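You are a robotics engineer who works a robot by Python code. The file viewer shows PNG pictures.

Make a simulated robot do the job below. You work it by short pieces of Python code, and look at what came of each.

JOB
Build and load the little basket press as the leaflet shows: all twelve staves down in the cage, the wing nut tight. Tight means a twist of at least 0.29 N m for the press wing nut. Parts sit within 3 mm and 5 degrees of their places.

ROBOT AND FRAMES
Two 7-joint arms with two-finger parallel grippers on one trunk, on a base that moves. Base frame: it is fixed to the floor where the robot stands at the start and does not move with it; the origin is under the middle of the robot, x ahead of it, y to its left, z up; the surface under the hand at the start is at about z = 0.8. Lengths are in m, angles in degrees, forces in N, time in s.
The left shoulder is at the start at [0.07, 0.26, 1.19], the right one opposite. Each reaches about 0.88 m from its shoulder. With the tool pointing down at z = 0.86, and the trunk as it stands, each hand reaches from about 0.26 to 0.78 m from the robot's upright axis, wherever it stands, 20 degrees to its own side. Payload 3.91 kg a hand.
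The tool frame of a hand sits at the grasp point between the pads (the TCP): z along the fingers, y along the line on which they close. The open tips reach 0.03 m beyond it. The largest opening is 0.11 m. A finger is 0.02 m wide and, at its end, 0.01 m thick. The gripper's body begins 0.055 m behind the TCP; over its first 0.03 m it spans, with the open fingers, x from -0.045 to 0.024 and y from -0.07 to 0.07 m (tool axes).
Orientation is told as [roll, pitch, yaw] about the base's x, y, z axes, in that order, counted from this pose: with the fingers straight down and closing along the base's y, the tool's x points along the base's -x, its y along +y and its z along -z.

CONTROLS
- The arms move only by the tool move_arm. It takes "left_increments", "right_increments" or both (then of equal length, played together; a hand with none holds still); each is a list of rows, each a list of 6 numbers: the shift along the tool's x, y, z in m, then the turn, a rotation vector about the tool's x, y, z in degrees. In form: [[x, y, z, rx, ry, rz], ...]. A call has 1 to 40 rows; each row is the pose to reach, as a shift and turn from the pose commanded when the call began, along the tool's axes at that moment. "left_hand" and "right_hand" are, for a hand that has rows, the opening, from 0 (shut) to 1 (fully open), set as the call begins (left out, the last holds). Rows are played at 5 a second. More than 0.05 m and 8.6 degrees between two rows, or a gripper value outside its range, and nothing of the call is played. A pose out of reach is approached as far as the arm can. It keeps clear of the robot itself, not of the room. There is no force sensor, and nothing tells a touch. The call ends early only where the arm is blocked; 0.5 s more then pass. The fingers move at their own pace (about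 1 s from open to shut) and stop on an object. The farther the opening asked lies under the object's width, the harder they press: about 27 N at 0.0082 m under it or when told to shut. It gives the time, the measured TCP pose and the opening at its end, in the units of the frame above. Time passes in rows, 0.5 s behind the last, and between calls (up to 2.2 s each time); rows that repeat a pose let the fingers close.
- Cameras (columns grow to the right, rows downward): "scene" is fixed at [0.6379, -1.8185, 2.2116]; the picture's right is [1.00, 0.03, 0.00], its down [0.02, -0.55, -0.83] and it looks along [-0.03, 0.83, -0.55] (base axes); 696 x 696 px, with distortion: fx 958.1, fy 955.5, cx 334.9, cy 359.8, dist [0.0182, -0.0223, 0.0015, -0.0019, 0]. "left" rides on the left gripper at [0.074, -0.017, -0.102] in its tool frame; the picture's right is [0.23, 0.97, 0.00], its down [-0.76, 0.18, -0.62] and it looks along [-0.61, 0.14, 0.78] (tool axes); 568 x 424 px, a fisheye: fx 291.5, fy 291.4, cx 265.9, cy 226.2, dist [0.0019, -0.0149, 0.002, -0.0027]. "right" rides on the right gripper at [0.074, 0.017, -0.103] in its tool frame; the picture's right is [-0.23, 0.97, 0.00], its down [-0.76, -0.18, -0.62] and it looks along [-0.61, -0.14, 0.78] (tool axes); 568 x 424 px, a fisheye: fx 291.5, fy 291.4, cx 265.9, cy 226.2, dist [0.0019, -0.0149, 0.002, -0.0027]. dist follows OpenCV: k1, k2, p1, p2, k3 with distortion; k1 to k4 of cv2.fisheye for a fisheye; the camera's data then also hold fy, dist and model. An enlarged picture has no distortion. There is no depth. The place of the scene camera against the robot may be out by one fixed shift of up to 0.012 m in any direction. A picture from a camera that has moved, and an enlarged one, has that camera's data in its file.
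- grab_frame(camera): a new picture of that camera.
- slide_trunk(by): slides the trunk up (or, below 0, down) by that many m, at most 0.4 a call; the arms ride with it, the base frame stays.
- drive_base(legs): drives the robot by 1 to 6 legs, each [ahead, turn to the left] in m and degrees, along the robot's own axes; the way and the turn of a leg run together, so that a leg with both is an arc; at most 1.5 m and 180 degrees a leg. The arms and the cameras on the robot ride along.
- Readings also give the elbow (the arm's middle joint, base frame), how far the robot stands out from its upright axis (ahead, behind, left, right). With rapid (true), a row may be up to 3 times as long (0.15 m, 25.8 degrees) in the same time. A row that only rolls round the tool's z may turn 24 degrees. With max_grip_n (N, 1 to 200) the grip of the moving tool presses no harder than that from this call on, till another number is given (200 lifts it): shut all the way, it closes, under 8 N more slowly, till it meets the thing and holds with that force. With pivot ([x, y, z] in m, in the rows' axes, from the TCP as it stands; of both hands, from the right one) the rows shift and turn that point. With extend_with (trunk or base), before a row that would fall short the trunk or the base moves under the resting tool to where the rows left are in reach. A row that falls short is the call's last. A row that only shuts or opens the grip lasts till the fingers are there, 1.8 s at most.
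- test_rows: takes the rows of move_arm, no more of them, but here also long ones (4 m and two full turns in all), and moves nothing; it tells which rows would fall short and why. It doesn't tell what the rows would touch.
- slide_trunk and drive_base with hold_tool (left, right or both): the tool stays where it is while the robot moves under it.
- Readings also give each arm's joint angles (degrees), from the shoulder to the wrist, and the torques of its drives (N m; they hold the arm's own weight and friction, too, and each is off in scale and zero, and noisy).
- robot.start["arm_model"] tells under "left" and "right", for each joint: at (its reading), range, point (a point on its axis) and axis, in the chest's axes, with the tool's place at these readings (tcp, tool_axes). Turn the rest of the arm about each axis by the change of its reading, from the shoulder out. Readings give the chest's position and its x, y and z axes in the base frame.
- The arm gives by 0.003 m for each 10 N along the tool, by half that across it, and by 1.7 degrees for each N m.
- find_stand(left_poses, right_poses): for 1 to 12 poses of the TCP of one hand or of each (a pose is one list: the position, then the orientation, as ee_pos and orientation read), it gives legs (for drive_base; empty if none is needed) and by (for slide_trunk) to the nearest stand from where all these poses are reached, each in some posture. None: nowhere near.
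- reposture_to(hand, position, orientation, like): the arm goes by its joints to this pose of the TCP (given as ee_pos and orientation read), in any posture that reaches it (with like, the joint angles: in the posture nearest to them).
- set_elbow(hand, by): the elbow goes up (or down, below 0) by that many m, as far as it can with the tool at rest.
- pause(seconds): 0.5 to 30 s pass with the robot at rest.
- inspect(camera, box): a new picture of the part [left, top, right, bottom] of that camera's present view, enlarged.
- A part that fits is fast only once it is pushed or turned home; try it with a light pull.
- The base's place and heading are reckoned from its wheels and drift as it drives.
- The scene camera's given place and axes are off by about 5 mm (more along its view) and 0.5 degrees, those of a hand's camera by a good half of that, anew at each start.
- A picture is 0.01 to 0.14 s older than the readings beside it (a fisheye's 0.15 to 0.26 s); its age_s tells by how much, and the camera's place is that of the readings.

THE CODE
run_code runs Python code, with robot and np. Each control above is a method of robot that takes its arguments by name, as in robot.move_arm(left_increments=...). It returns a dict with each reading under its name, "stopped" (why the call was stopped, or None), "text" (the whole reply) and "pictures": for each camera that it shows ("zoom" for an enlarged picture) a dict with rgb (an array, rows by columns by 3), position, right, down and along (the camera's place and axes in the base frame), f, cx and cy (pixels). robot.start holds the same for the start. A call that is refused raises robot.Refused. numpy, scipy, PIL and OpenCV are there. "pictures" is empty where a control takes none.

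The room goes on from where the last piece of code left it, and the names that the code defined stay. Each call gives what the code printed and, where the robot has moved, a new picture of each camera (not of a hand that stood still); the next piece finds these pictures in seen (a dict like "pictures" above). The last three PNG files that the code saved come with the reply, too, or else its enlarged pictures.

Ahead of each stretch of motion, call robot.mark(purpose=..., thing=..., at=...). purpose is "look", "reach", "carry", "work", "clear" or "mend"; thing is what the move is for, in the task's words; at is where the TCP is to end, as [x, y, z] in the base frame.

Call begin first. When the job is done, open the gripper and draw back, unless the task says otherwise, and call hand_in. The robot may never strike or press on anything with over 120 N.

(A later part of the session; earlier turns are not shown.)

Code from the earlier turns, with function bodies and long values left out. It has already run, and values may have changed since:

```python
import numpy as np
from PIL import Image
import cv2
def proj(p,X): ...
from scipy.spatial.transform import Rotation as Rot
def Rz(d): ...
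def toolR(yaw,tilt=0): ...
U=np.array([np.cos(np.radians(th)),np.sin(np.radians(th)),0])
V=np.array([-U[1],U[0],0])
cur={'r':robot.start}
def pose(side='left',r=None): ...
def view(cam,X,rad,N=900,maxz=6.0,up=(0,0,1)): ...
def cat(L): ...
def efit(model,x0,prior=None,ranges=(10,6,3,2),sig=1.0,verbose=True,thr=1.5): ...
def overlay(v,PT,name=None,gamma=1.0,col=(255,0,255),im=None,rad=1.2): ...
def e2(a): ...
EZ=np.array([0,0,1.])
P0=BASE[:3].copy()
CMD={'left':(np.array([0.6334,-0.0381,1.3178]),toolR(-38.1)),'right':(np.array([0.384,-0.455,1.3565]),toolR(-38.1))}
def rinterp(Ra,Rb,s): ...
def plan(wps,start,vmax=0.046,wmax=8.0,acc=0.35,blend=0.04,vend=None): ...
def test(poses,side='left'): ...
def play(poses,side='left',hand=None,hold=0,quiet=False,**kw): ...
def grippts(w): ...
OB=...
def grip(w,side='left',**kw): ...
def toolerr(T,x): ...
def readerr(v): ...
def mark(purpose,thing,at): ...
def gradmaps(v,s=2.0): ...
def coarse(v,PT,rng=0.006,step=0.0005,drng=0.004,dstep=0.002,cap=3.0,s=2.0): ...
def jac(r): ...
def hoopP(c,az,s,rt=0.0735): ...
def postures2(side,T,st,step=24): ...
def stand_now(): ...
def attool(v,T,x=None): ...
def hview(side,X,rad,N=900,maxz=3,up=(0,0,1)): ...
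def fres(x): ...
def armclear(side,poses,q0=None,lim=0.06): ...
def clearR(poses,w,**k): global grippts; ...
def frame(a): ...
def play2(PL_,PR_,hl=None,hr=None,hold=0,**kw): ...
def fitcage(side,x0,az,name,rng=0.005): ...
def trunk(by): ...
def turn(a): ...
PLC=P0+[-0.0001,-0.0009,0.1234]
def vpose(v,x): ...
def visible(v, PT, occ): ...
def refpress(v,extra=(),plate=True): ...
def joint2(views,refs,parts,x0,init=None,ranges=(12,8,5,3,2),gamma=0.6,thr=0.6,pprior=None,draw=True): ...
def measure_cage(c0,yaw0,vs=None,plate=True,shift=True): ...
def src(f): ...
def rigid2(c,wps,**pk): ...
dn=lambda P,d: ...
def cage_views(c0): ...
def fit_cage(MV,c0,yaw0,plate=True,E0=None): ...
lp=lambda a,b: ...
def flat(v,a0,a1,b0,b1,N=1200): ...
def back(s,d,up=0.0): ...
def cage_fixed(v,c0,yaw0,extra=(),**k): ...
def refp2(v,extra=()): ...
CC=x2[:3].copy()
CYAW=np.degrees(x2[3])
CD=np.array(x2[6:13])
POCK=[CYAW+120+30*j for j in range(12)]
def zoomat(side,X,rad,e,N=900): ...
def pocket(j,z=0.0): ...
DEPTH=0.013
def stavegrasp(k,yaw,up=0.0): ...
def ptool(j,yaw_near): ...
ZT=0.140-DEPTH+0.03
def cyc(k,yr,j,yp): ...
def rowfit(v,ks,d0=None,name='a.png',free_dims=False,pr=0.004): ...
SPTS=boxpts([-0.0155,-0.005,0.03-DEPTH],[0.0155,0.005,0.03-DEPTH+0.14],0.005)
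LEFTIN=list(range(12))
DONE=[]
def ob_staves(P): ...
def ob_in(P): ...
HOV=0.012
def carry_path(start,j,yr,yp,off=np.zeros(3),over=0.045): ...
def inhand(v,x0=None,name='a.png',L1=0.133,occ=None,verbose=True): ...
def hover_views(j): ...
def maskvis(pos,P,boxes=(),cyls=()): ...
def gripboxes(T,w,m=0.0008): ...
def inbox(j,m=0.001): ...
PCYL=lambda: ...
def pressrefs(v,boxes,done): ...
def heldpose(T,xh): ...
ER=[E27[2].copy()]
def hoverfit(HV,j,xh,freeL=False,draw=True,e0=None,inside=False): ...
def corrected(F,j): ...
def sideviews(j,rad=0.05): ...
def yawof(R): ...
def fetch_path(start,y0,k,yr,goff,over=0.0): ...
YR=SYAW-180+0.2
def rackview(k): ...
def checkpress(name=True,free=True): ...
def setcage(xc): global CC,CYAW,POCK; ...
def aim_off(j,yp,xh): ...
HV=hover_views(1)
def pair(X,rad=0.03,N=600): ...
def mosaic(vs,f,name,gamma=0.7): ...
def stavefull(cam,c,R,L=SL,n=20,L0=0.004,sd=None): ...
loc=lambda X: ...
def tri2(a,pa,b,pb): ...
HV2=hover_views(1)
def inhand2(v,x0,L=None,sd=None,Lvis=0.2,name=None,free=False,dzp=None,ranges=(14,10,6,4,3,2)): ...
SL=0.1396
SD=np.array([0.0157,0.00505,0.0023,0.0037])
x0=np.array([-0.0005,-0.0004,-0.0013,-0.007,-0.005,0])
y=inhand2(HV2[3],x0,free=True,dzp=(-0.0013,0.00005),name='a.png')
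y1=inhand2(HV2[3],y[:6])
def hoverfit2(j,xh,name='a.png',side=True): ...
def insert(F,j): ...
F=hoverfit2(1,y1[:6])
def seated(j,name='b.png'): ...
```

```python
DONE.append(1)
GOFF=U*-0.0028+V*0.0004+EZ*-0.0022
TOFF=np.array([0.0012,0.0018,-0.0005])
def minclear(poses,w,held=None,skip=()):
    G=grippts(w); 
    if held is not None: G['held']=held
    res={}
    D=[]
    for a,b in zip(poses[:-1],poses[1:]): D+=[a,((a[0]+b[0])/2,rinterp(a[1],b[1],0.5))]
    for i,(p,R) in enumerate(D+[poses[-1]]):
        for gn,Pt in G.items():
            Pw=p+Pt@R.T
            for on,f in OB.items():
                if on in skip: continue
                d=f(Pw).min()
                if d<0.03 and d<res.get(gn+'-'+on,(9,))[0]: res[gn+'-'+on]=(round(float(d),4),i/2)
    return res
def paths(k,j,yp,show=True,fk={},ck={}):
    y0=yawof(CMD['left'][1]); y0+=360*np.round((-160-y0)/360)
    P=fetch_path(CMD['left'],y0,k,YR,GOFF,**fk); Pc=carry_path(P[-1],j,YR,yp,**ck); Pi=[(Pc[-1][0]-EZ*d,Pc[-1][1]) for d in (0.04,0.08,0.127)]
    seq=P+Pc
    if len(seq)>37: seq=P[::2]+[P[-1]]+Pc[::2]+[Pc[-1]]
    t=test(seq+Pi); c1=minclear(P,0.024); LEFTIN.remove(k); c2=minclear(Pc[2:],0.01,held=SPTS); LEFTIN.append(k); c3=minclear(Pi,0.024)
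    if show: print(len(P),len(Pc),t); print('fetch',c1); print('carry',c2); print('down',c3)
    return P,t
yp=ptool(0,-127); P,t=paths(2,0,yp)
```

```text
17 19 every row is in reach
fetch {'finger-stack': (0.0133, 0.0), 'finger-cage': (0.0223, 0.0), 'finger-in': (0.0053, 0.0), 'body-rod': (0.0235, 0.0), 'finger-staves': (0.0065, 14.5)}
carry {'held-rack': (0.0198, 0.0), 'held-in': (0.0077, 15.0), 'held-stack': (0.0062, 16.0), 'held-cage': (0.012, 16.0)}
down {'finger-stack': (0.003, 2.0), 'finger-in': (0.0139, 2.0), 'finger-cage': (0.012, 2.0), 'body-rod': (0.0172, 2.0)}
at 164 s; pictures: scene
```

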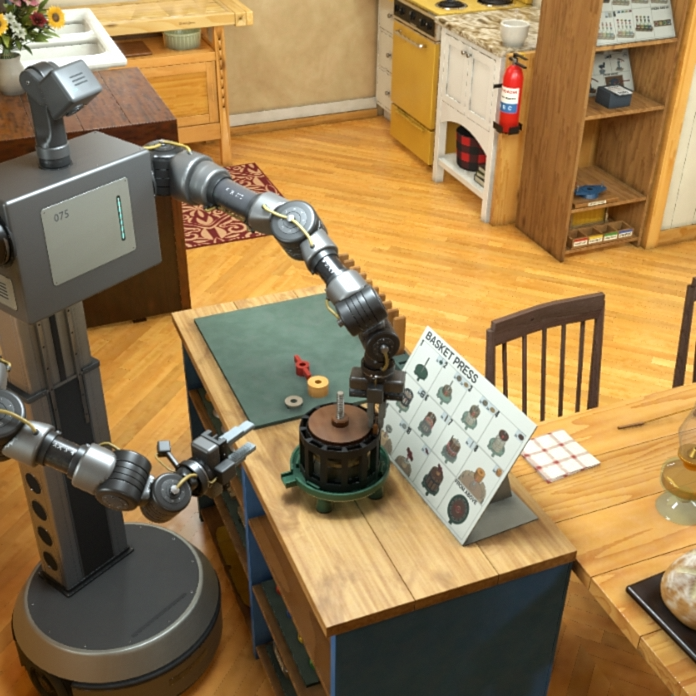

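```python
NST=[2]
def fetch(k,P):
    n=NST[0]
    mark('clear','stave %d'%n,CMD['left'][0]+EZ*0.055)
    r=grip(0.22,quiet=True); assert r['left_width']>0.02
    NST[0]=n=n+1
    mark('reach','stave %d'%n,P[-1][0]); play(P,'left')
    v,ks=rackview(k); x=rowfit(v,ks,name=None); d=x[:3]-GOFF
    xc,_,_=checkpress(name=False); setcage(xc)
    print('off the grasp u,v,z',np.round([d@U*1e3,d@V*1e3,d[2]*1e3],1))
    return d
def take(k,j,yp,d,ck={}):
    assert abs(d@V)<0.004 and abs(d@U)<0.005 and abs(d[2])<0.005
    if abs(d[2]+0.0005)>0.0026 or abs(d@V)>0.002:
        p,R=CMD['left']; play([(p+d+EZ*0.0005,R)],'left',quiet=True); print('corrected'); d=np.zeros(3)
    r=grip(0.0,quiet=True); LEFTIN.remove(k); assert 0.007<r['left_width']<0.011
    p,R=CMD['left']; v=hview('left',p+R@[0,0,0.06],0.06,N=1000,maxz=4,up=tuple(-R[:,0])); x0=np.r_[R.T@d,0,0,0]; x0[1]=0
    x0[:3]+=R.T@coarse(v,stavefull(np.array([0.074,0.017,0.12]),*heldpose(v['cmd'],x0),L=0.11),rng=0.003,drng=0)
    xh=inhand2(v,x0,Lvis=0.11,dzp=(x0[2],0.002))
    Pc=carry_path(CMD['left'],j,YR,yp,off=aim_off(j,yp,xh),**ck); t=test(Pc); assert t.startswith('every'),t
    mark('carry','stave %d'%NST[0],pocket(j,ZT-0.114)); play(Pc,'left')
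    return hoverfit2(j,xh)
def put(F,j):
    assert abs(F['rad'])<0.004 and abs(F['tan'])<0.004 and 0.008<F['foot'][2]-CC[2]<0.018
    ez=insert(F,j); DONE.append(j); seated(j); return ez
d=fetch(2,P); F=take(2,0,ptool(0,-127),d)
```

```text
t 168.4 stopped None pos [0.7601 0.2741 0.9664] err mm [ 2.7  0.3 -0.2] rot [ 0.23  0.21 -0.05] w 0.0238
   q [83.5, 65.6, -122.6, 60.3, -54.4, 15.6, -27.9] tau [14.66, 4.71, 5.32, -2.01, 0.35, -0.05, 0.01] chest [0.0008, 0.0, 1.3907]
fit ['129/165 0.36']
row off u,v,z [-3.24  1.91 -2.47] rot [-0.17 -0.35  0.13] sd [0.07 0.04 0.09]
fit ['263/276 0.35', '312/338 0.31', '227/247 0.24', '284/300 0.41']
cage [ -0.36  -0.54 114.43] yaw -0.46 scene err [ 0.06 -0.26  0.18]
off the grasp u,v,z [-0.4  1.5 -0.3]
fit ['69/71 0.34']
in hand [-1.41  0.03 -1.26] [-0.04 -0.37  0.5 ] [] sd [0.14 0.05 0.25]
t 173.7 stopped None pos [ 0.681  -0.2501  1.131 ] err mm [ 1.7  0.9 -1.5] rot [ 0.    0.   -0.31] w 0.0087
   q [98.2, 3.6, -127.8, 37.4, -72.2, 34.2, 36.3] tau [27.41, 1.9, 3.65, -3.43, 0.21, -0.02, -0.05] chest [-0.0002, -0.0003, 1.3912]
fit ['100/101 0.28']
in hand [-1.89  0.21 -0.16] [0.11 0.32 0.19] [] sd [0.15 0.05 0.27]
fit ['418/462 0.43']
foot rad -0.07 tan 0.83 up 9.38 | top rad 0.52 tan 0.43 | yaw -0.60
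tool err [ 1.6  1.5 -2.  -0.8  3.5 -7.1] read [ 1.7  0.9 -1.5  0.   0.  -5.4]
at 174 s; pictures: scene, left, a.png
```

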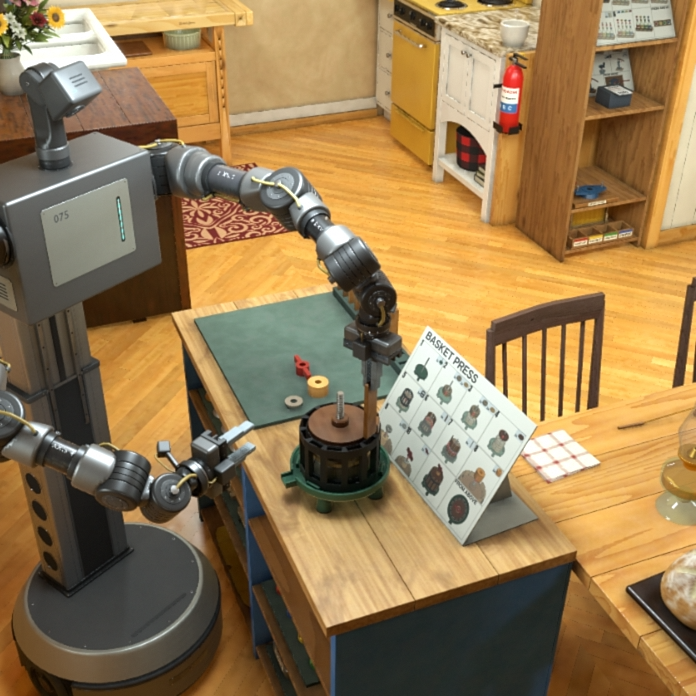

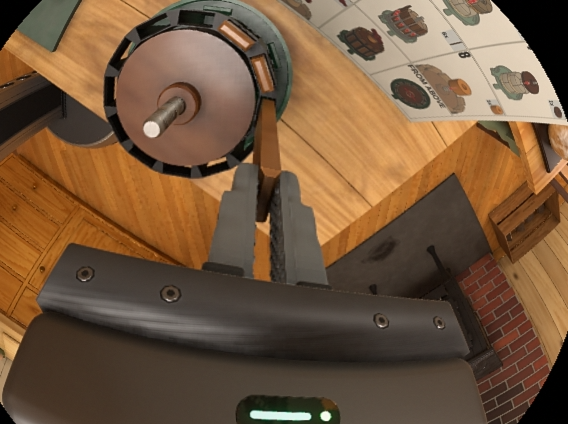

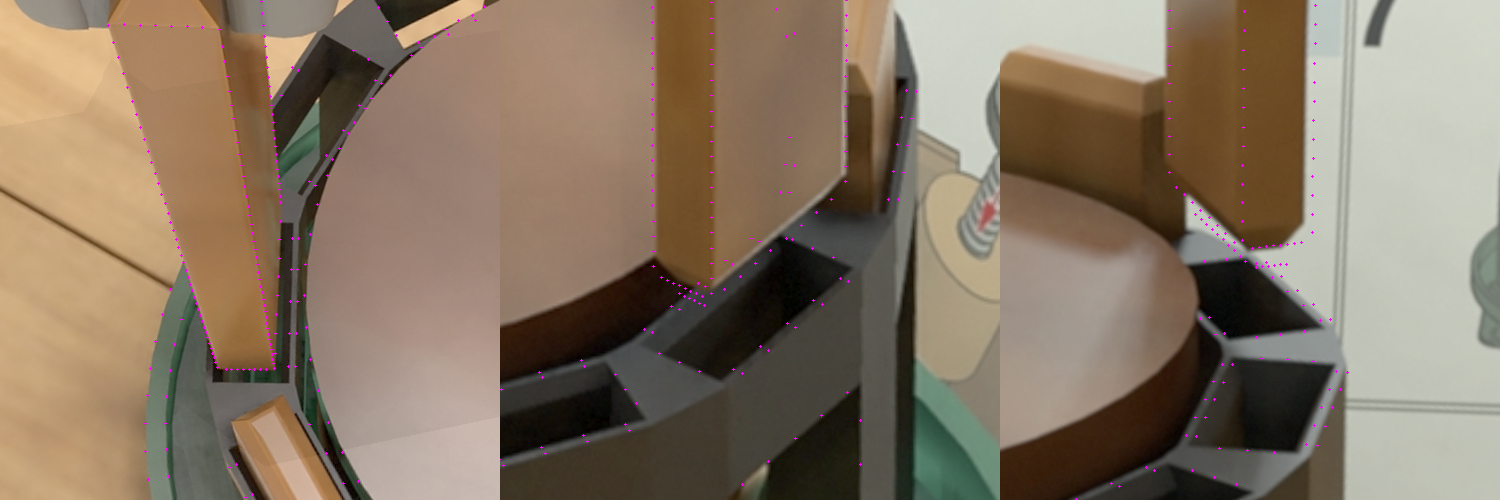

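```python
def edgescore(v,P,T,s=1.2,cap=6.0):
    gx,gy=gradmaps(v,s); q=np.atleast_2d(proj(v,P)); t=np.atleast_2d(proj(v,P+T*1e-4))-q; t/=np.linalg.norm(t,axis=1,keepdims=True); nr=np.stack([-t[:,1],t[:,0]],1); q=q.astype(np.float32)[None]
    g=np.linalg.norm(cv2.remap(gx,q[...,0],q[...,1],cv2.INTER_LINEAR)[0]*nr[:,0,None]+cv2.remap(gy,q[...,0],q[...,1],cv2.INTER_LINEAR)[0]*nr[:,1,None],axis=-1)
    return np.sqrt(np.minimum(g,cap))
def sidefix(F,j,name='a.png'):
    c,Rs=F['c'],F['R']; T2=toolerr(F['T'],F['e']); GB=gripboxes(T2,0.009); hb=(c-Rs[:,2]*0.07,Rs,np.array([0.018,0.007,0.073])); cam=T2[0]+T2[1]@[0.074,-0.017,-0.102]
    X=(CC+pocket(j))/2+EZ*0.05; W=[]
    for v,e0 in ((view('scene',X,0.14,N=1300),np.zeros(6)),(hview('right',X,0.14,N=1300,maxz=6),ER[0])):
        w=vpose(v,e0); rf=pressrefs(w,GB+[hb],DONE)
        if v['cam']=='right': e0=e0.copy(); e0[:3]-=coarse(w,rf,rng=0.003,drng=0)
        _,_,e=joint2([v],[rf],[None],np.zeros(0),[e0],ranges=(5,3,2),draw=False); W.append(vpose(v,e[0]))
        if v['cam']=='right': ER[0]=e[0]
    ss=np.arange(-0.004,0.00401,0.0002); S=[]
    def shifted(s):
        f=F['foot']; f2=f+(f-cam)/(f-cam)[2]*s; c2=c+(c-cam)/(c-cam)[2]*s*0.6+EZ*s*0.4; z=(c2-f2)/np.linalg.norm(c2-f2)
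        R2=Rot.from_rotvec(np.cross(Rs[:,2],z)).as_matrix()@Rs; return f2+z*SL,R2,f2
    for w in W:
        cm=Rs.T@(w['position']-c); P,Tt=stavefull(cm,c,Rs); k=maskvis(w['position'],P,GB+[inbox(i) for i in DONE],PCYL())&(np.abs(Tt[:,2])<0.5)
        S.append([edgescore(w,*[a[k] for a in stavefull(cm,*shifted(s)[:2])]).sum() for s in ss])
    S=np.array(S); b=[ss[a.argmax()] for a in S]; s=np.mean(b) if abs(b[0]-b[1])<0.002 else ss[S.sum(0).argmax()]
    c2,R2,f2=shifted(s); er,et=e2(POCK[j]),e2(POCK[j]+90); d=f2-pocket(j); dt=c2-pocket(j)
    depth=c2[2]-(pose('left')[0][2]+0.0003-0.03); xh=F['xh'].copy(); xh[2]=0.5*(DEPTH-depth)+0.5*xh[2]
    print('side dz',np.round(np.array(b)*1e3,1),'-> foot rad %.2f tan %.2f up %.2f | top rad %.2f tan %.2f | depth %.1f'%(d@er*1e3,d@et*1e3,d[2]*1e3,dt@er*1e3,dt@et*1e3,depth*1e3))
    if name:
        ims=[]
        for X in (c2,f2):
            row=[]
            for w in W:
                P,Tt=cage_fixed(w,CC,CYAW)(CC,Rz(CYAW),CD); k=maskvis(w['position'],P,[inbox(i) for i in DONE],PCYL())
                im=overlay(w,cat([(P[k],Tt[k]),stavefull(R2.T@(w['position']-c2),c2,R2,n=50)]),None,0.7,rad=0.6); u=np.ravel(proj(w,X)).astype(int)
                row.append(np.array(im.crop((u[0]-140,u[1]-100,u[0]+140,u[1]+100)).resize((560,400),Image.BICUBIC)))
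            ims.append(np.hstack(row))
        Image.fromarray(np.vstack(ims)).save(name)
    return dict(F,c=c2,R=R2,foot=f2,xh=xh,rad=d@er,tan=d@et)
F=sidefix(F,0)
```

```text
fit ['455/568 0.32']
fit ['350/539 0.38']
side dz [1.8 2.4] -> foot rad -0.20 tan 1.45 up 11.48 | top rad 0.34 tan 1.24 | depth 14.4
at 174 s; pictures: a.png
```

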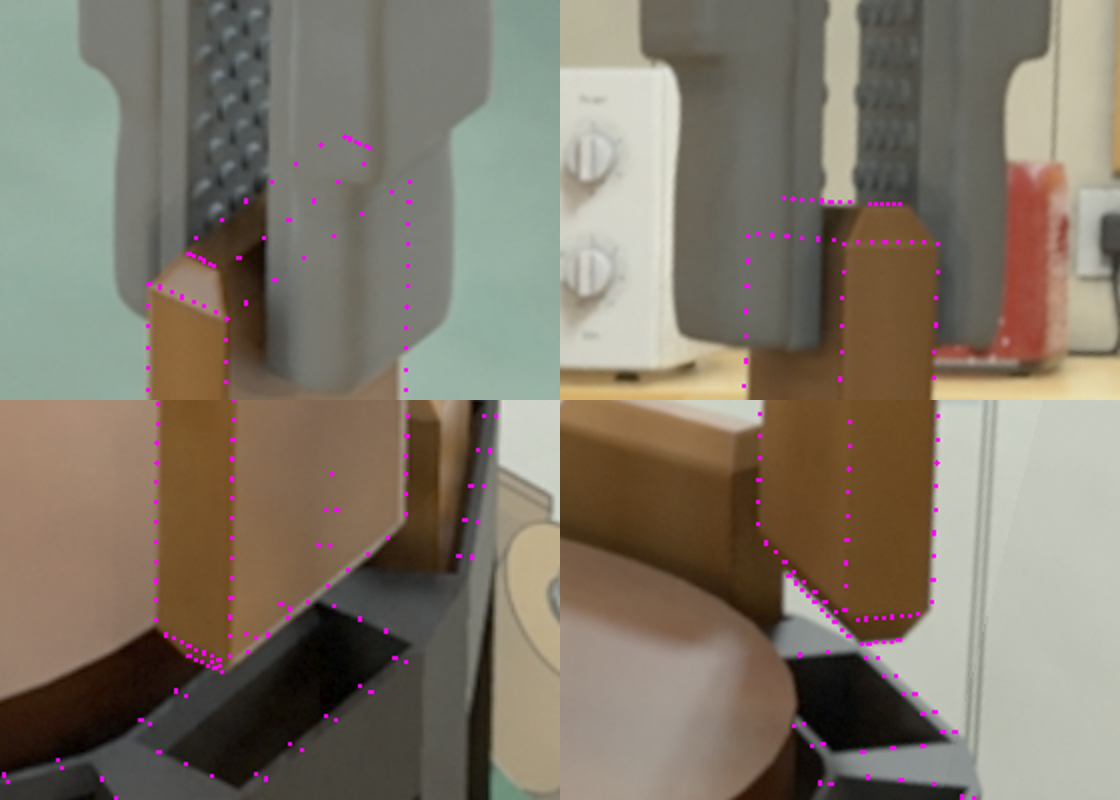

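```python
F['xh'][2]=-0.0013
put(F,0)
yp=ptool(3,-217); print(yp); P,t=paths(3,3,yp)
```

```text
t 176.2 stopped None pos [ 0.679  -0.2512  1.0054] err mm [0.8 0.5 0.1] rot [ 0.2   0.13 -0.41] w 0.0087
   q [83.5, -2.3, -138.5, 22.9, -59.4, 39.7, 39.6] tau [25.1, 0.36, 2.45, -4.26, 0.41, 0.15, -0.04] chest [-0.0003, 0.0, 1.3912]
rows 11 z err mm 0.1
-217.3904469962485
19 18 every row is in reach
fetch {'finger-stack': (0.013, 0.0), 'finger-cage': (0.022, 0.0), 'finger-in': (0.0066, 0.0), 'body-rod': (0.0242, 0.0), 'finger-rod': (0.027, 2.5), 'finger-staves': (0.0065, 16.5)}
carry {'held-rack': (0.0166, 0.0), 'held-in': (0.0077, 14.0), 'held-stack': (0.0056, 15.0), 'held-cage': (0.012, 15.0)}
down {'finger-stack': (0.003, 2.0), 'finger-in': (0.0139, 2.0), 'finger-cage': (0.012, 2.0), 'body-rod': (0.0167, 2.0)}
at 176 s; pictures: scene, left, b.png
```

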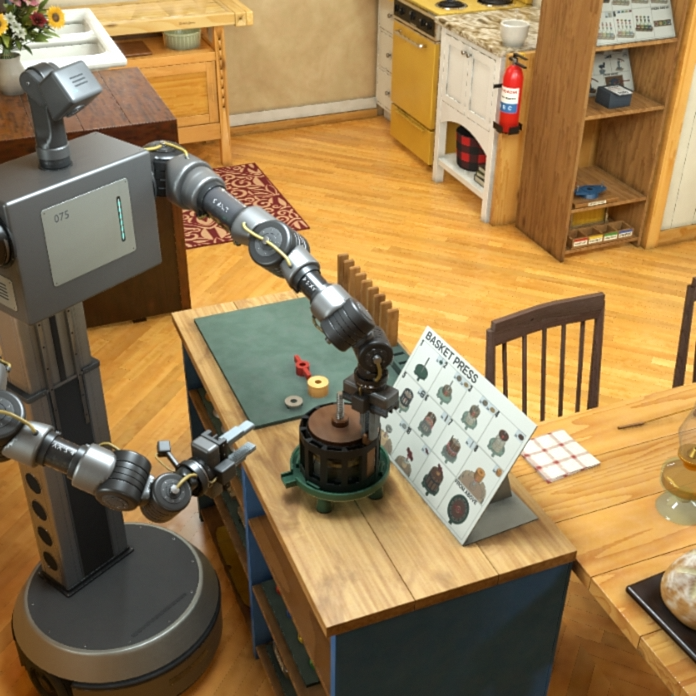

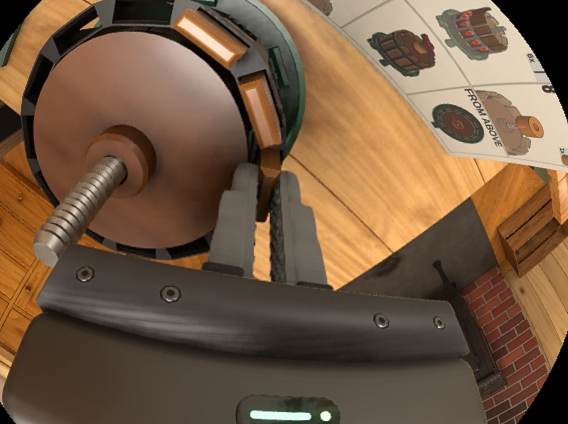

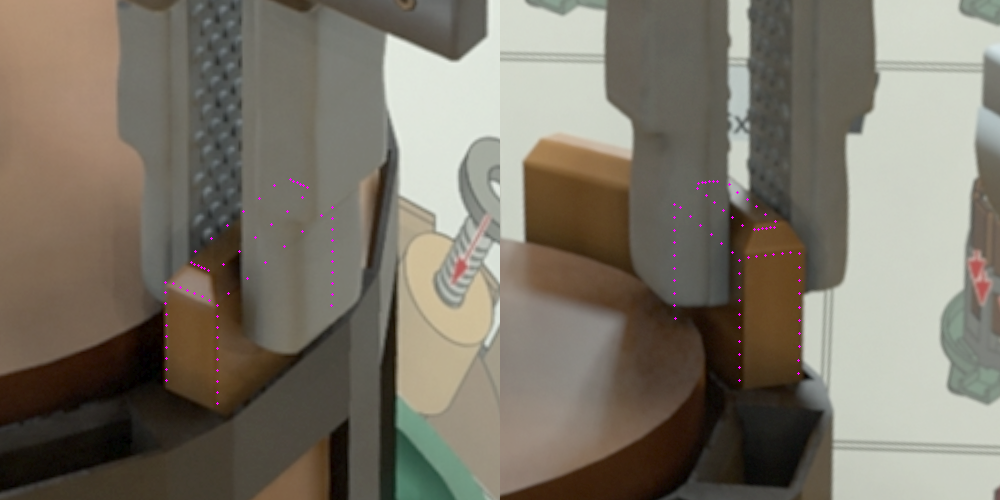

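```python
GOFF=U*-0.0030+V*0.0009+EZ*-0.0022
def cycle(k,j,yp,fk={},ck={}):
    P,t=paths(k,j,yp,show=False,fk=fk,ck=ck); assert t.startswith('every'),t
    d=fetch(k,P); F=take(k,j,yp,d,ck); F=sidefix(F,j); LASTF[0]=F
    assert abs(F['rad'])<0.003 and abs(F['tan'])<0.003 and abs(F['yaw'])<1.5
    ez=put(F,j); assert ez<0.003
LASTF=[None]
_hf=hoverfit2
def hoverfit2(j,xh): return _hf(j,xh,name='c.png',side=False)
cycle(3,3,ptool(3,-217))
yp=ptool(4,-187); print(yp); P,t=paths(4,4,yp)
```

```text
t 181.4 stopped None pos [0.742  0.3145 0.9667] err mm [1.8 1.9 0.1] rot [ 0.36 -0.06 -0.25] w 0.0241
   q [85.0, 70.7, -125.6, 63.9, -52.3, 14.6, -29.7] tau [13.18, 4.39, 5.31, -1.95, 0.27, -0.09, -0.04] chest [0.0005, -0.0007, 1.3933]
fit ['128/165 0.32']
row off u,v,z [-4.33  0.93 -1.44] rot [-0.45 -0.13  0.32] sd [0.07 0.04 0.09]
fit ['257/269 0.34', '293/317 0.33', '227/247 0.29', '277/286 0.42']
cage [ -0.35  -0.52 114.4 ] yaw -0.46 scene err [ 0.05 -0.26  0.18]
off the grasp u,v,z [-1.3  0.   0.8]
fit ['68/72 0.28']
in hand [-1.62 -0.04 -1.15] [-0.53 -0.53  0.09] [] sd [0.14 0.05 0.24]
t 186.0 stopped None pos [ 0.6687 -0.145   1.1313] err mm [ 2.2 -0.4 -1.3] rot [ 0.    0.   -0.41] w 0.009
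   q [104.0, 26.2, -120.5, 75.0, -69.6, 18.2, -41.5] tau [23.75, 0.62, 6.54, -2.29, 0.36, 0.07, -0.07] chest [0.0002, -0.0008, 1.3919]
fit ['91/100 0.18']
in hand [-2.03  0.1  -0.75] [-0.26 -0.01 -0.01] [] sd [0.13 0.04 0.22]
fit ['379/419 0.37']
foot rad 0.45 tan -2.44 up 10.69 | top rad 0.93 tan -2.83 | yaw -0.50
tool err [ 2.6  0.4 -1.4  2.5  1.4 -8.9] read [ 2.2 -0.4 -1.3  0.   0.  -7.1]
fit ['378/577 0.34']
fit ['321/535 0.48']
side dz [-0.2  2. ] -> foot rad 0.58 tan -3.03 up 12.69 | top rad 1.09 tan -3.61 | depth 15.3
Traceback (most recent call last):
  File "code128", line 10, in <module>
    cycle(3,3,ptool(3,-217))
    ~~~~~^^^^^^^^^^^^^^^^^^^
  File "code128", line 5, in cycle
    assert abs(F['rad'])<0.003 and abs(F['tan'])<0.003 and abs(F['yaw'])<1.5
           ^^^^^^^^^^^^^^^^^^^^^^^^^^^^^^^^^^^^^^^^^^^^^^^^^^^^^^^^^^^^^^^^^
AssertionError
at 186 s; pictures: scene, left, c.png, a.png
```

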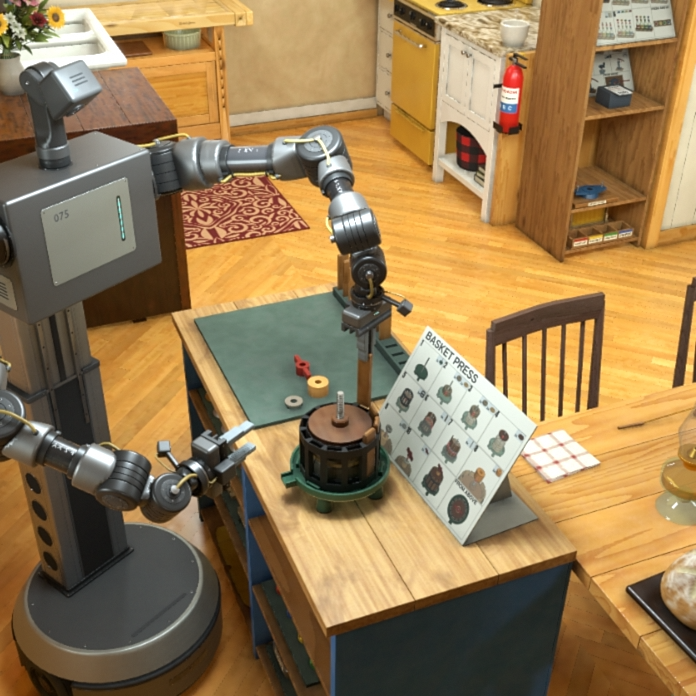

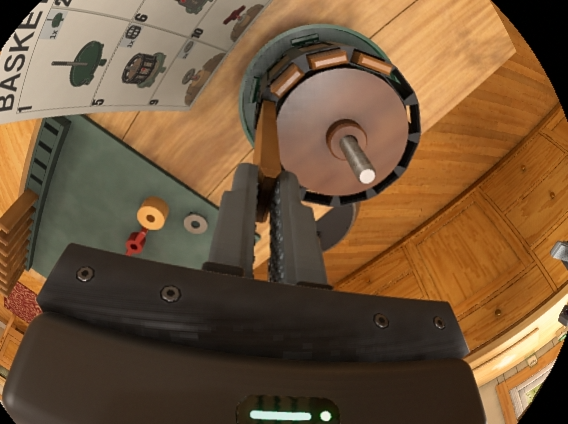

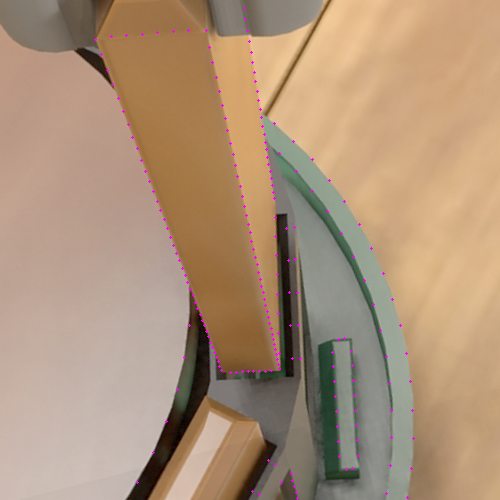

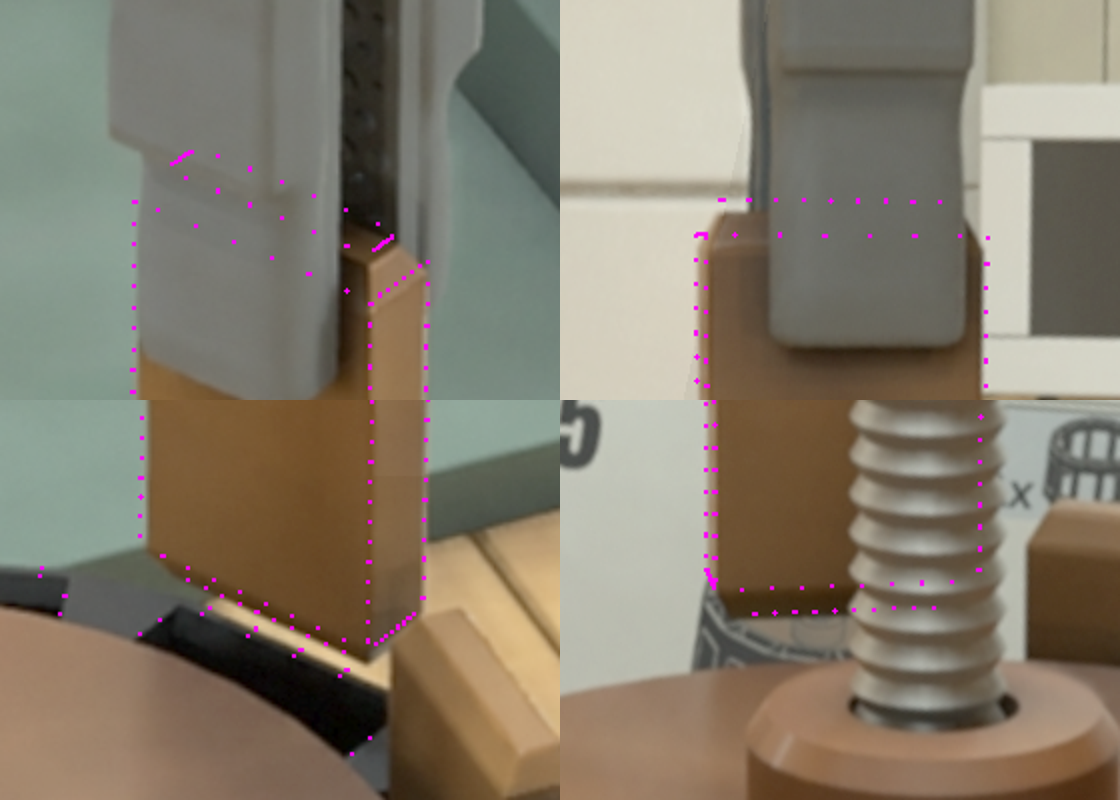

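```python
F=LASTF[0]; F['foot']=F['foot']-EZ*0.0011; F['c']=F['c']-EZ*0.0011; F['xh'][2]=-0.001
put(F,3)
TOFF=np.array([0.0016,0.0012,-0.0008])
yp=ptool(4,-187); print(yp); P,t=paths(4,4,yp)
```

```text
t 188.9 stopped None pos [ 0.6644 -0.1436  1.0069] err mm [ 1.5 -0.3  1.3] rot [ 0.21  0.13 -0.3 ] w 0.009
   q [90.9, 23.7, -123.4, 68.5, -59.3, 12.1, -41.8] tau [22.81, 2.15, 5.36, -1.06, 0.1, 0.08, 0.01] chest [-0.0002, -0.0005, 1.3916]
rows 12 z err mm 1.3
-187.39536804046406
17 18 every row is in reach
fetch {'finger-stack': (0.0138, 0.0), 'finger-cage': (0.0228, 0.0), 'finger-in': (0.005, 0.0), 'body-rod': (0.0236, 0.0), 'finger-staves': (0.006, 14.5)}
carry {'held-rack': (0.0192, 0.0), 'held-in': (0.0077, 14.0), 'held-stack': (0.0056, 15.0), 'held-cage': (0.012, 15.0)}
down {'finger-stack': (0.003, 2.0), 'finger-in': (0.0139, 2.0), 'finger-cage': (0.012, 2.0), 'body-rod': (0.0167, 2.0)}
at 189 s; pictures: scene, left, b.png
```

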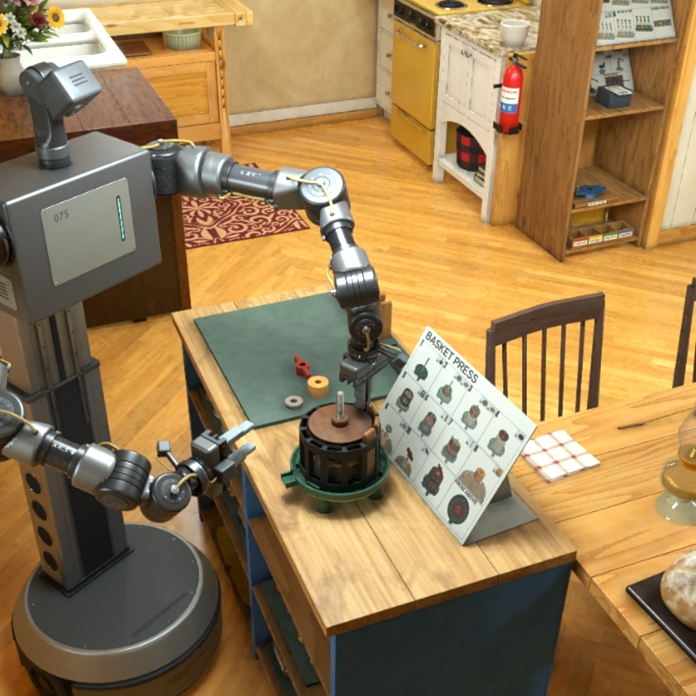

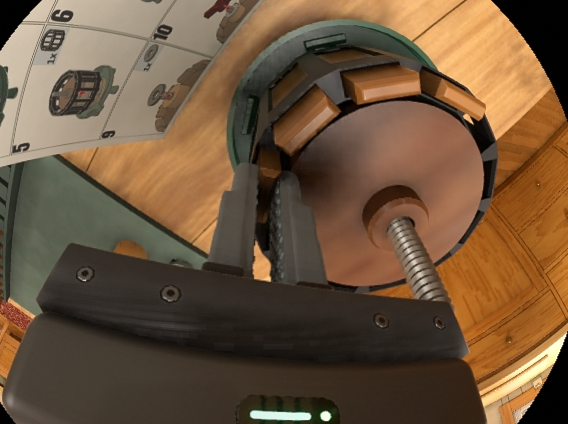

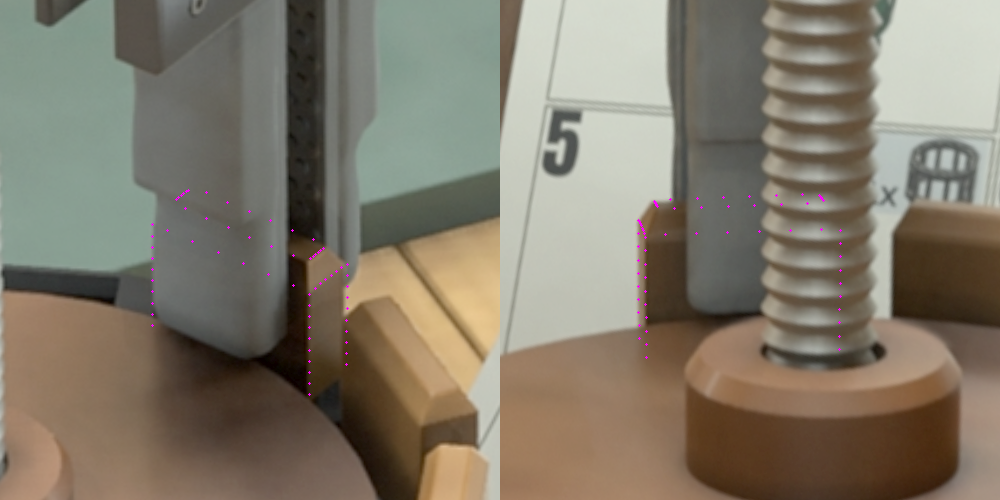

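```python
GOFF=U*-0.0044+V*0.0009+EZ*-0.0020
for k,j,y in ((5,5,-157),(6,11,-157),(7,10,-187),(8,9,-217),(9,8,-247),(10,7,-97),(11,6,-127)):
    P,t=paths(k,j,ptool(j,y),show=False); print(k,j,t)
```

```text
5 5 every row is in reach
6 11 every row is in reach
7 10 every row is in reach
8 9 every row is in reach
9 8 every row is in reach
10 7 every row is in reach
11 6 left hand would fall short: row 19, 24, 25, 26, 27, 28, 29, 30 (row 19: joint 5 at its end (1 is at the shoulder); short by 0.019 m and 1.0 degrees; another posture of the arm reaches the last pose; with extend_with the robot looks for a place from which the rows are in reach)
at 189 s; pictures: scene
```

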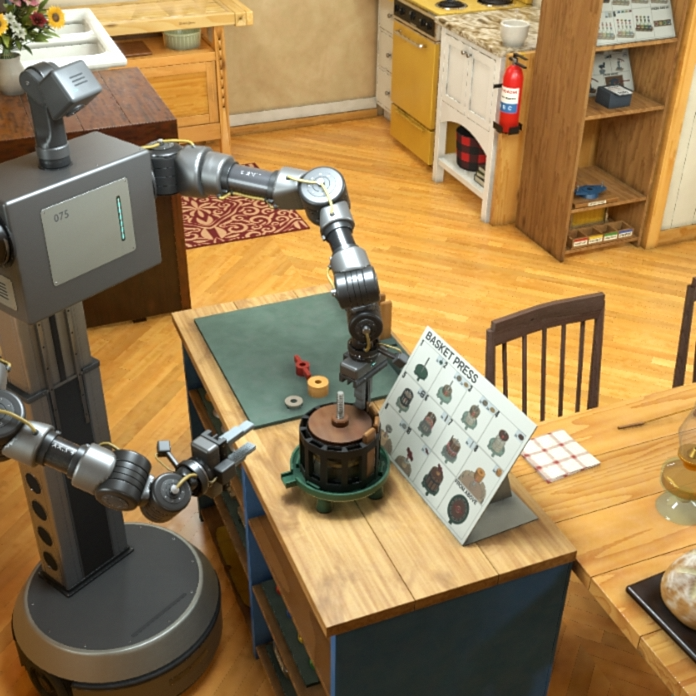

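```python
def route(a,b,j):
    """xy way points from the rack (a) to the press (b)"""
    s=(0.06-a[1])/(b[1]-a[1]); x=min(a[0]+s*(b[0]-a[0]),0.69); W=[]
    if j==11: W=[(min(max(x,0.685),0.69),0.06),(0.685,-0.19)]
    elif j in (10,9): W=[(a[0]+(0.06-a[1])/(-0.19-a[1])*(0.555-a[0]),0.06),(0.555,-0.19)]
    else: W=[(x,0.06)]
    return W
def yawed(pts,y0,y1):
    L=np.r_[0,np.cumsum([np.linalg.norm(b-a) for a,b in zip(pts[:-1],pts[1:])])]; return [(p,toolR(y0+(y1-y0)*l/L[-1])) for p,l in zip(pts,L)]
def carry_path(start,j,yr,yp,off=np.zeros(3),over=0.048):
    p,R=start; h=pocket(j,ZT+HOV)+off; top=np.array([h[0],h[1],CC[2]+ZT+over]); a=p+EZ*0.062
    W=[np.array([x,y,top[2]-(0.012 if i==0 else 0)]) for i,(x,y) in enumerate(route(a,top,j))]
    Y=yawed([a]+W+[top],yr,yp)
    return plan([(p+EZ*0.03,R,0.016),(a,R)]+Y[1:]+[(h,toolR(yp),0.016)],start,blend=[0.004,0.026,0.12]+[0.045]*(len(W)-1)+[0.02,0])
def fetch_path(start,y0,k,yr,goff):
    p,R=start; g=stavegrasp(k,yr); g=(g[0]+goff,g[1]); a=p+EZ*0.05; b=g[0]+EZ*0.062
    W=[np.array([x,y,a[2]]) for (x,y) in route(b,a,DONE[-1])][::-1]
    Y=yawed([a]+W+[b],y0,yr)
    return plan([(p+EZ*0.02,R,0.02),(a,R)]+Y[1:]+[(g[0]+EZ*0.02,g[1]),g+(0.012,)],start,blend=[0.003,0.014]+[0.045]*(len(W)-1)+[0.12,0.02,0.003,0])
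def cycle(k,j,yp,show=True):
    P,t=paths(k,j,yp,show=show); assert t.startswith('every'),t
    c1=minclear(P[2:-4],0.024); assert min([v[0] for v in c1.values()]+[1])>0.012,c1
    d=fetch(k,P); F=take(k,j,yp,d); F=sidefix(F,j); LASTF[0]=F
    assert abs(F['rad'])<0.0035 and abs(F['tan'])<0.0035 and abs(F['yaw'])<1.5
    ez=put(F,j); assert ez<0.003
P,t=paths(4,4,ptool(4,-187))
```

```text
17 18 every row is in reach
fetch {'finger-stack': (0.0136, 0.0), 'finger-cage': (0.0226, 0.0), 'finger-in': (0.005, 0.0), 'body-rod': (0.0234, 0.0), 'finger-staves': (0.006, 14.5)}
carry {'held-rack': (0.0187, 0.0), 'held-in': (0.0077, 14.0), 'held-stack': (0.0056, 15.0), 'held-cage': (0.012, 15.0)}
down {'finger-stack': (0.003, 2.0), 'finger-in': (0.0139, 2.0), 'finger-cage': (0.012, 2.0), 'body-rod': (0.0167, 2.0)}
at 189 s; pictures: scene
```

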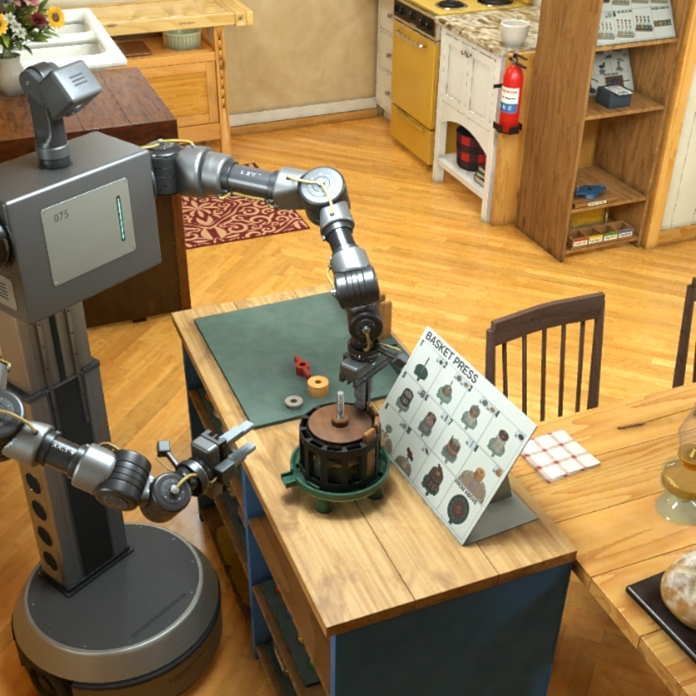

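```python
cycle(4,4,ptool(4,-187),show=False)
P,t=paths(5,5,ptool(5,-157))
```

```text
t 193.2 stopped None pos [0.7257 0.3505 0.9691] err mm [3.5 0.  2.3] rot [ 0.1   0.26 -0.05] w 0.0239
   q [85.3, 75.4, -126.1, 65.4, -51.9, 14.7, -33.0] tau [11.18, 4.2, 5.33, -1.91, 0.31, -0.07, -0.01] chest [0.0023, 0.0002, 1.3935]
fit ['127/165 0.30']
row off u,v,z [-4.98  1.43 -4.54] rot [-0.16 -0.36  0.09] sd [0.07 0.04 0.09]
fit ['256/269 0.34', '283/304 0.32', '228/247 0.30', '274/286 0.39']
cage [ -0.39  -0.49 114.41] yaw -0.43 scene err [ 0.05 -0.26  0.18]
off the grasp u,v,z [-0.6  0.5 -2.5]
fit ['68/71 0.17']
in hand [-1.21  0.37  2.59] [-0.09  0.53 -0.47] [] sd [0.13 0.05 0.23]
t 198.1 stopped None pos [ 0.6273 -0.1262  1.1361] err mm [ 1.6  1.  -0.5] rot [ 0.35  0.36 -0.21] w 0.0091
   q [105.5, 30.4, -118.2, 88.7, -70.4, 14.0, -2.8] tau [23.18, 0.8, 7.24, -1.36, 0.24, -0.05, -0.03] chest [0.0001, -0.0008, 1.3929]
fit ['95/104 0.33']
in hand [-0.39  0.09  0.98] [-0.07  0.24 -0.31] [] sd [0.19 0.06 0.39]
fit ['370/411 0.42']
foot rad 1.51 tan -0.89 up 13.15 | top rad 0.73 tan -1.40 | yaw -0.00
tool err [ 3.6  1.1 -1.3  7.8  7.  -4.8] read [ 1.6  1.  -0.5  6.1  6.2 -3.6]
fit ['350/570 0.32']
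fit ['327/534 0.42']
side dz [-0.6  1.2] -> foot rad 1.53 tan -0.98 up 13.45 | top rad 0.75 tan -1.51 | depth 11.3
t 200.7 stopped None pos [ 0.625  -0.1266  1.0074] err mm [ 1.   1.1 -0.6] rot [ 0.2  -0.11 -0.31] w 0.0091
   q [91.1, 28.5, -119.9, 81.9, -60.8, 4.6, -5.6] tau [22.04, 1.02, 6.11, -0.42, 0.18, 0.11, -0.03] chest [0.0005, -0.0004, 1.3929]
rows 12 z err mm -0.6
18 19 every row is in reach
fetch {'finger-stack': (0.0156, 0.0), 'finger-cage': (0.0245, 0.0), 'finger-in': (0.0054, 0.0), 'body-rod': (0.0261, 0.0), 'finger-staves': (0.006, 15.5)}
carry {'held-rack': (0.0187, 0.0), 'held-in': (0.0077, 15.0), 'held-stack': (0.0059, 16.0), 'held-cage': (0.012, 16.0)}
down {'finger-stack': (0.003, 2.0), 'finger-in': (0.0139, 2.0), 'finger-cage': (0.012, 2.0), 'body-rod': (0.0169, 2.0)}
at 201 s; pictures: scene, left, c.png, a.png, b.png
```

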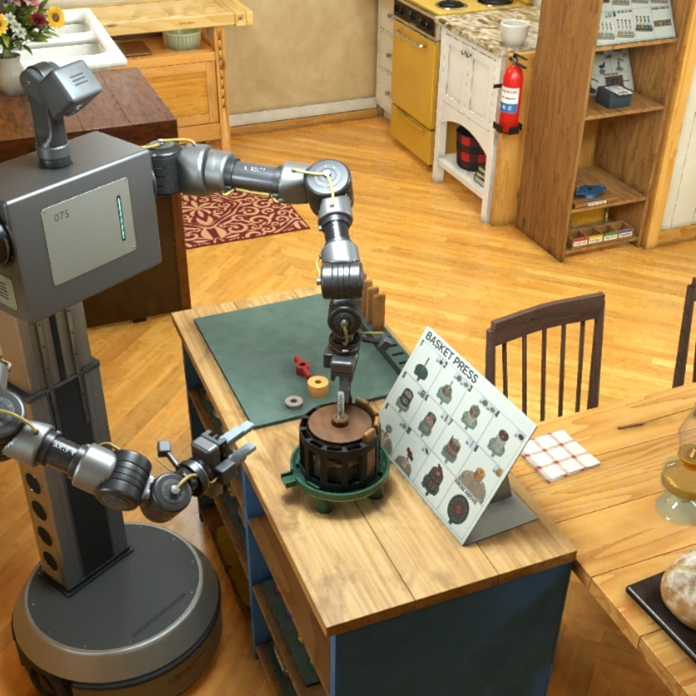

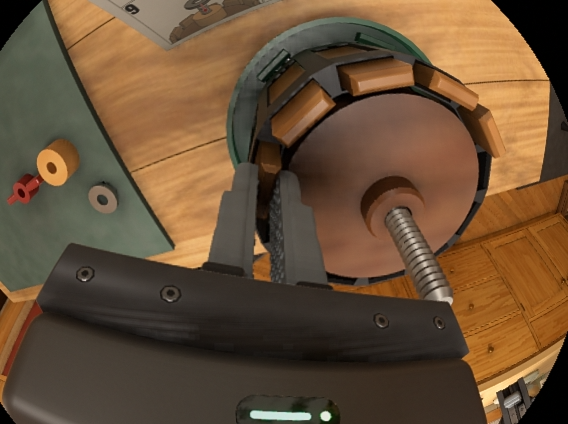

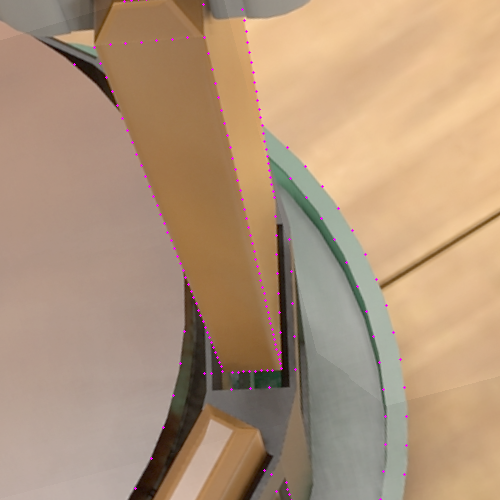

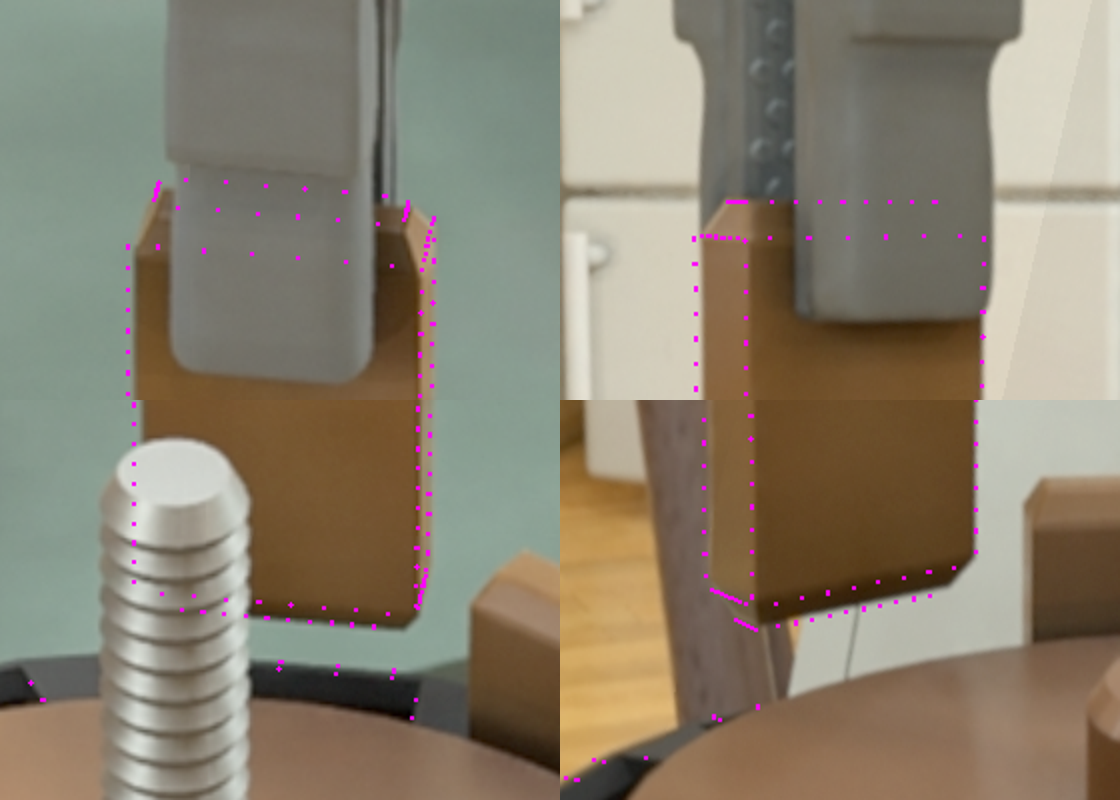

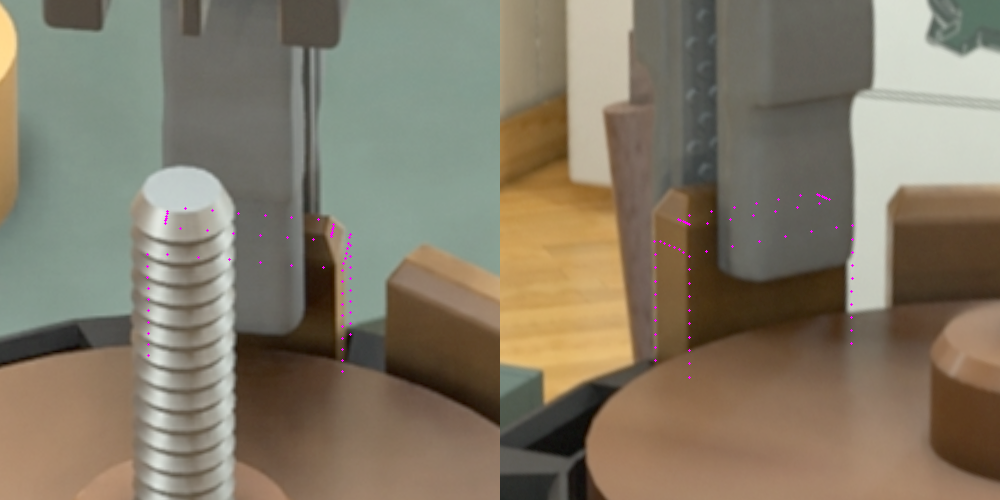

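```python
def heights(js=None,name='b.png',held=None,extra=[]):
    js=DONE if js is None else js; X=CC+EZ*0.01; W=[]; GB=gripboxes(CMD['left'],cur['r']['left_width'],0.002)
    for v,e0 in ((view('scene',X,0.125,N=1400),np.zeros(6)),(hview('right',X,0.125,N=1400,maxz=6),ER[0])):
        w=vpose(v,e0); rf=pressrefs(w,GB,DONE)
        if v['cam']=='right': e0=e0.copy(); e0[:3]-=coarse(w,rf,rng=0.004,drng=0)
        _,_,e=joint2([v],[rf],[None],np.zeros(0),[e0],ranges=(5,3,2),draw=False); W.append(vpose(v,e[0]))
        if v['cam']=='right': ER[0]=e[0]
    ss=np.arange(-0.003,0.0081,0.0002); out={}; L=[[],[]]
    for j in js:
        c=pocket(j,SL-(CC[2]-P0[2])); R_=Rz(POCK[j]+90); b=[]
        for i,w in enumerate(W):
            cm=R_.T@(w['position']-c); P,T=stavefull(cm,c,R_); k=maskvis(w['position'],P,GB+[inbox(i) for i in DONE if i!=j],PCYL())&(np.abs(T[:,2])<0.5)&(P[:,2]>CC[2])
            if k.sum()<4: b.append(np.nan); continue
            S=[edgescore(w,P[k]+EZ*s,T[k]).sum() for s in ss]; b.append(ss[np.argmax(S)]); L[i].append((P[k],T[k]))
        out[j]=np.round(np.array(b)*1e3,1)
    print('tops above the seated height (scene, right):',{j:list(map(float,b)) for j,b in out.items()})
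    if name: Image.fromarray(np.vstack([np.array(overlay(w,cat(l),None,0.7,rad=1.0))[380:1000] for w,l in zip(W,L)])).save(name)
    return out
H=heights()
```

```text
fit ['440/562 0.42']
fit ['404/525 0.43']
tops above the seated height (scene, right): {2: [-0.4, -0.6], 1: [-0.6, -0.2], 0: [-0.2, -0.8], 3: [0.4, -0.6], 4: [-3.0, 4.0]}
at 201 s; pictures: b.png
```

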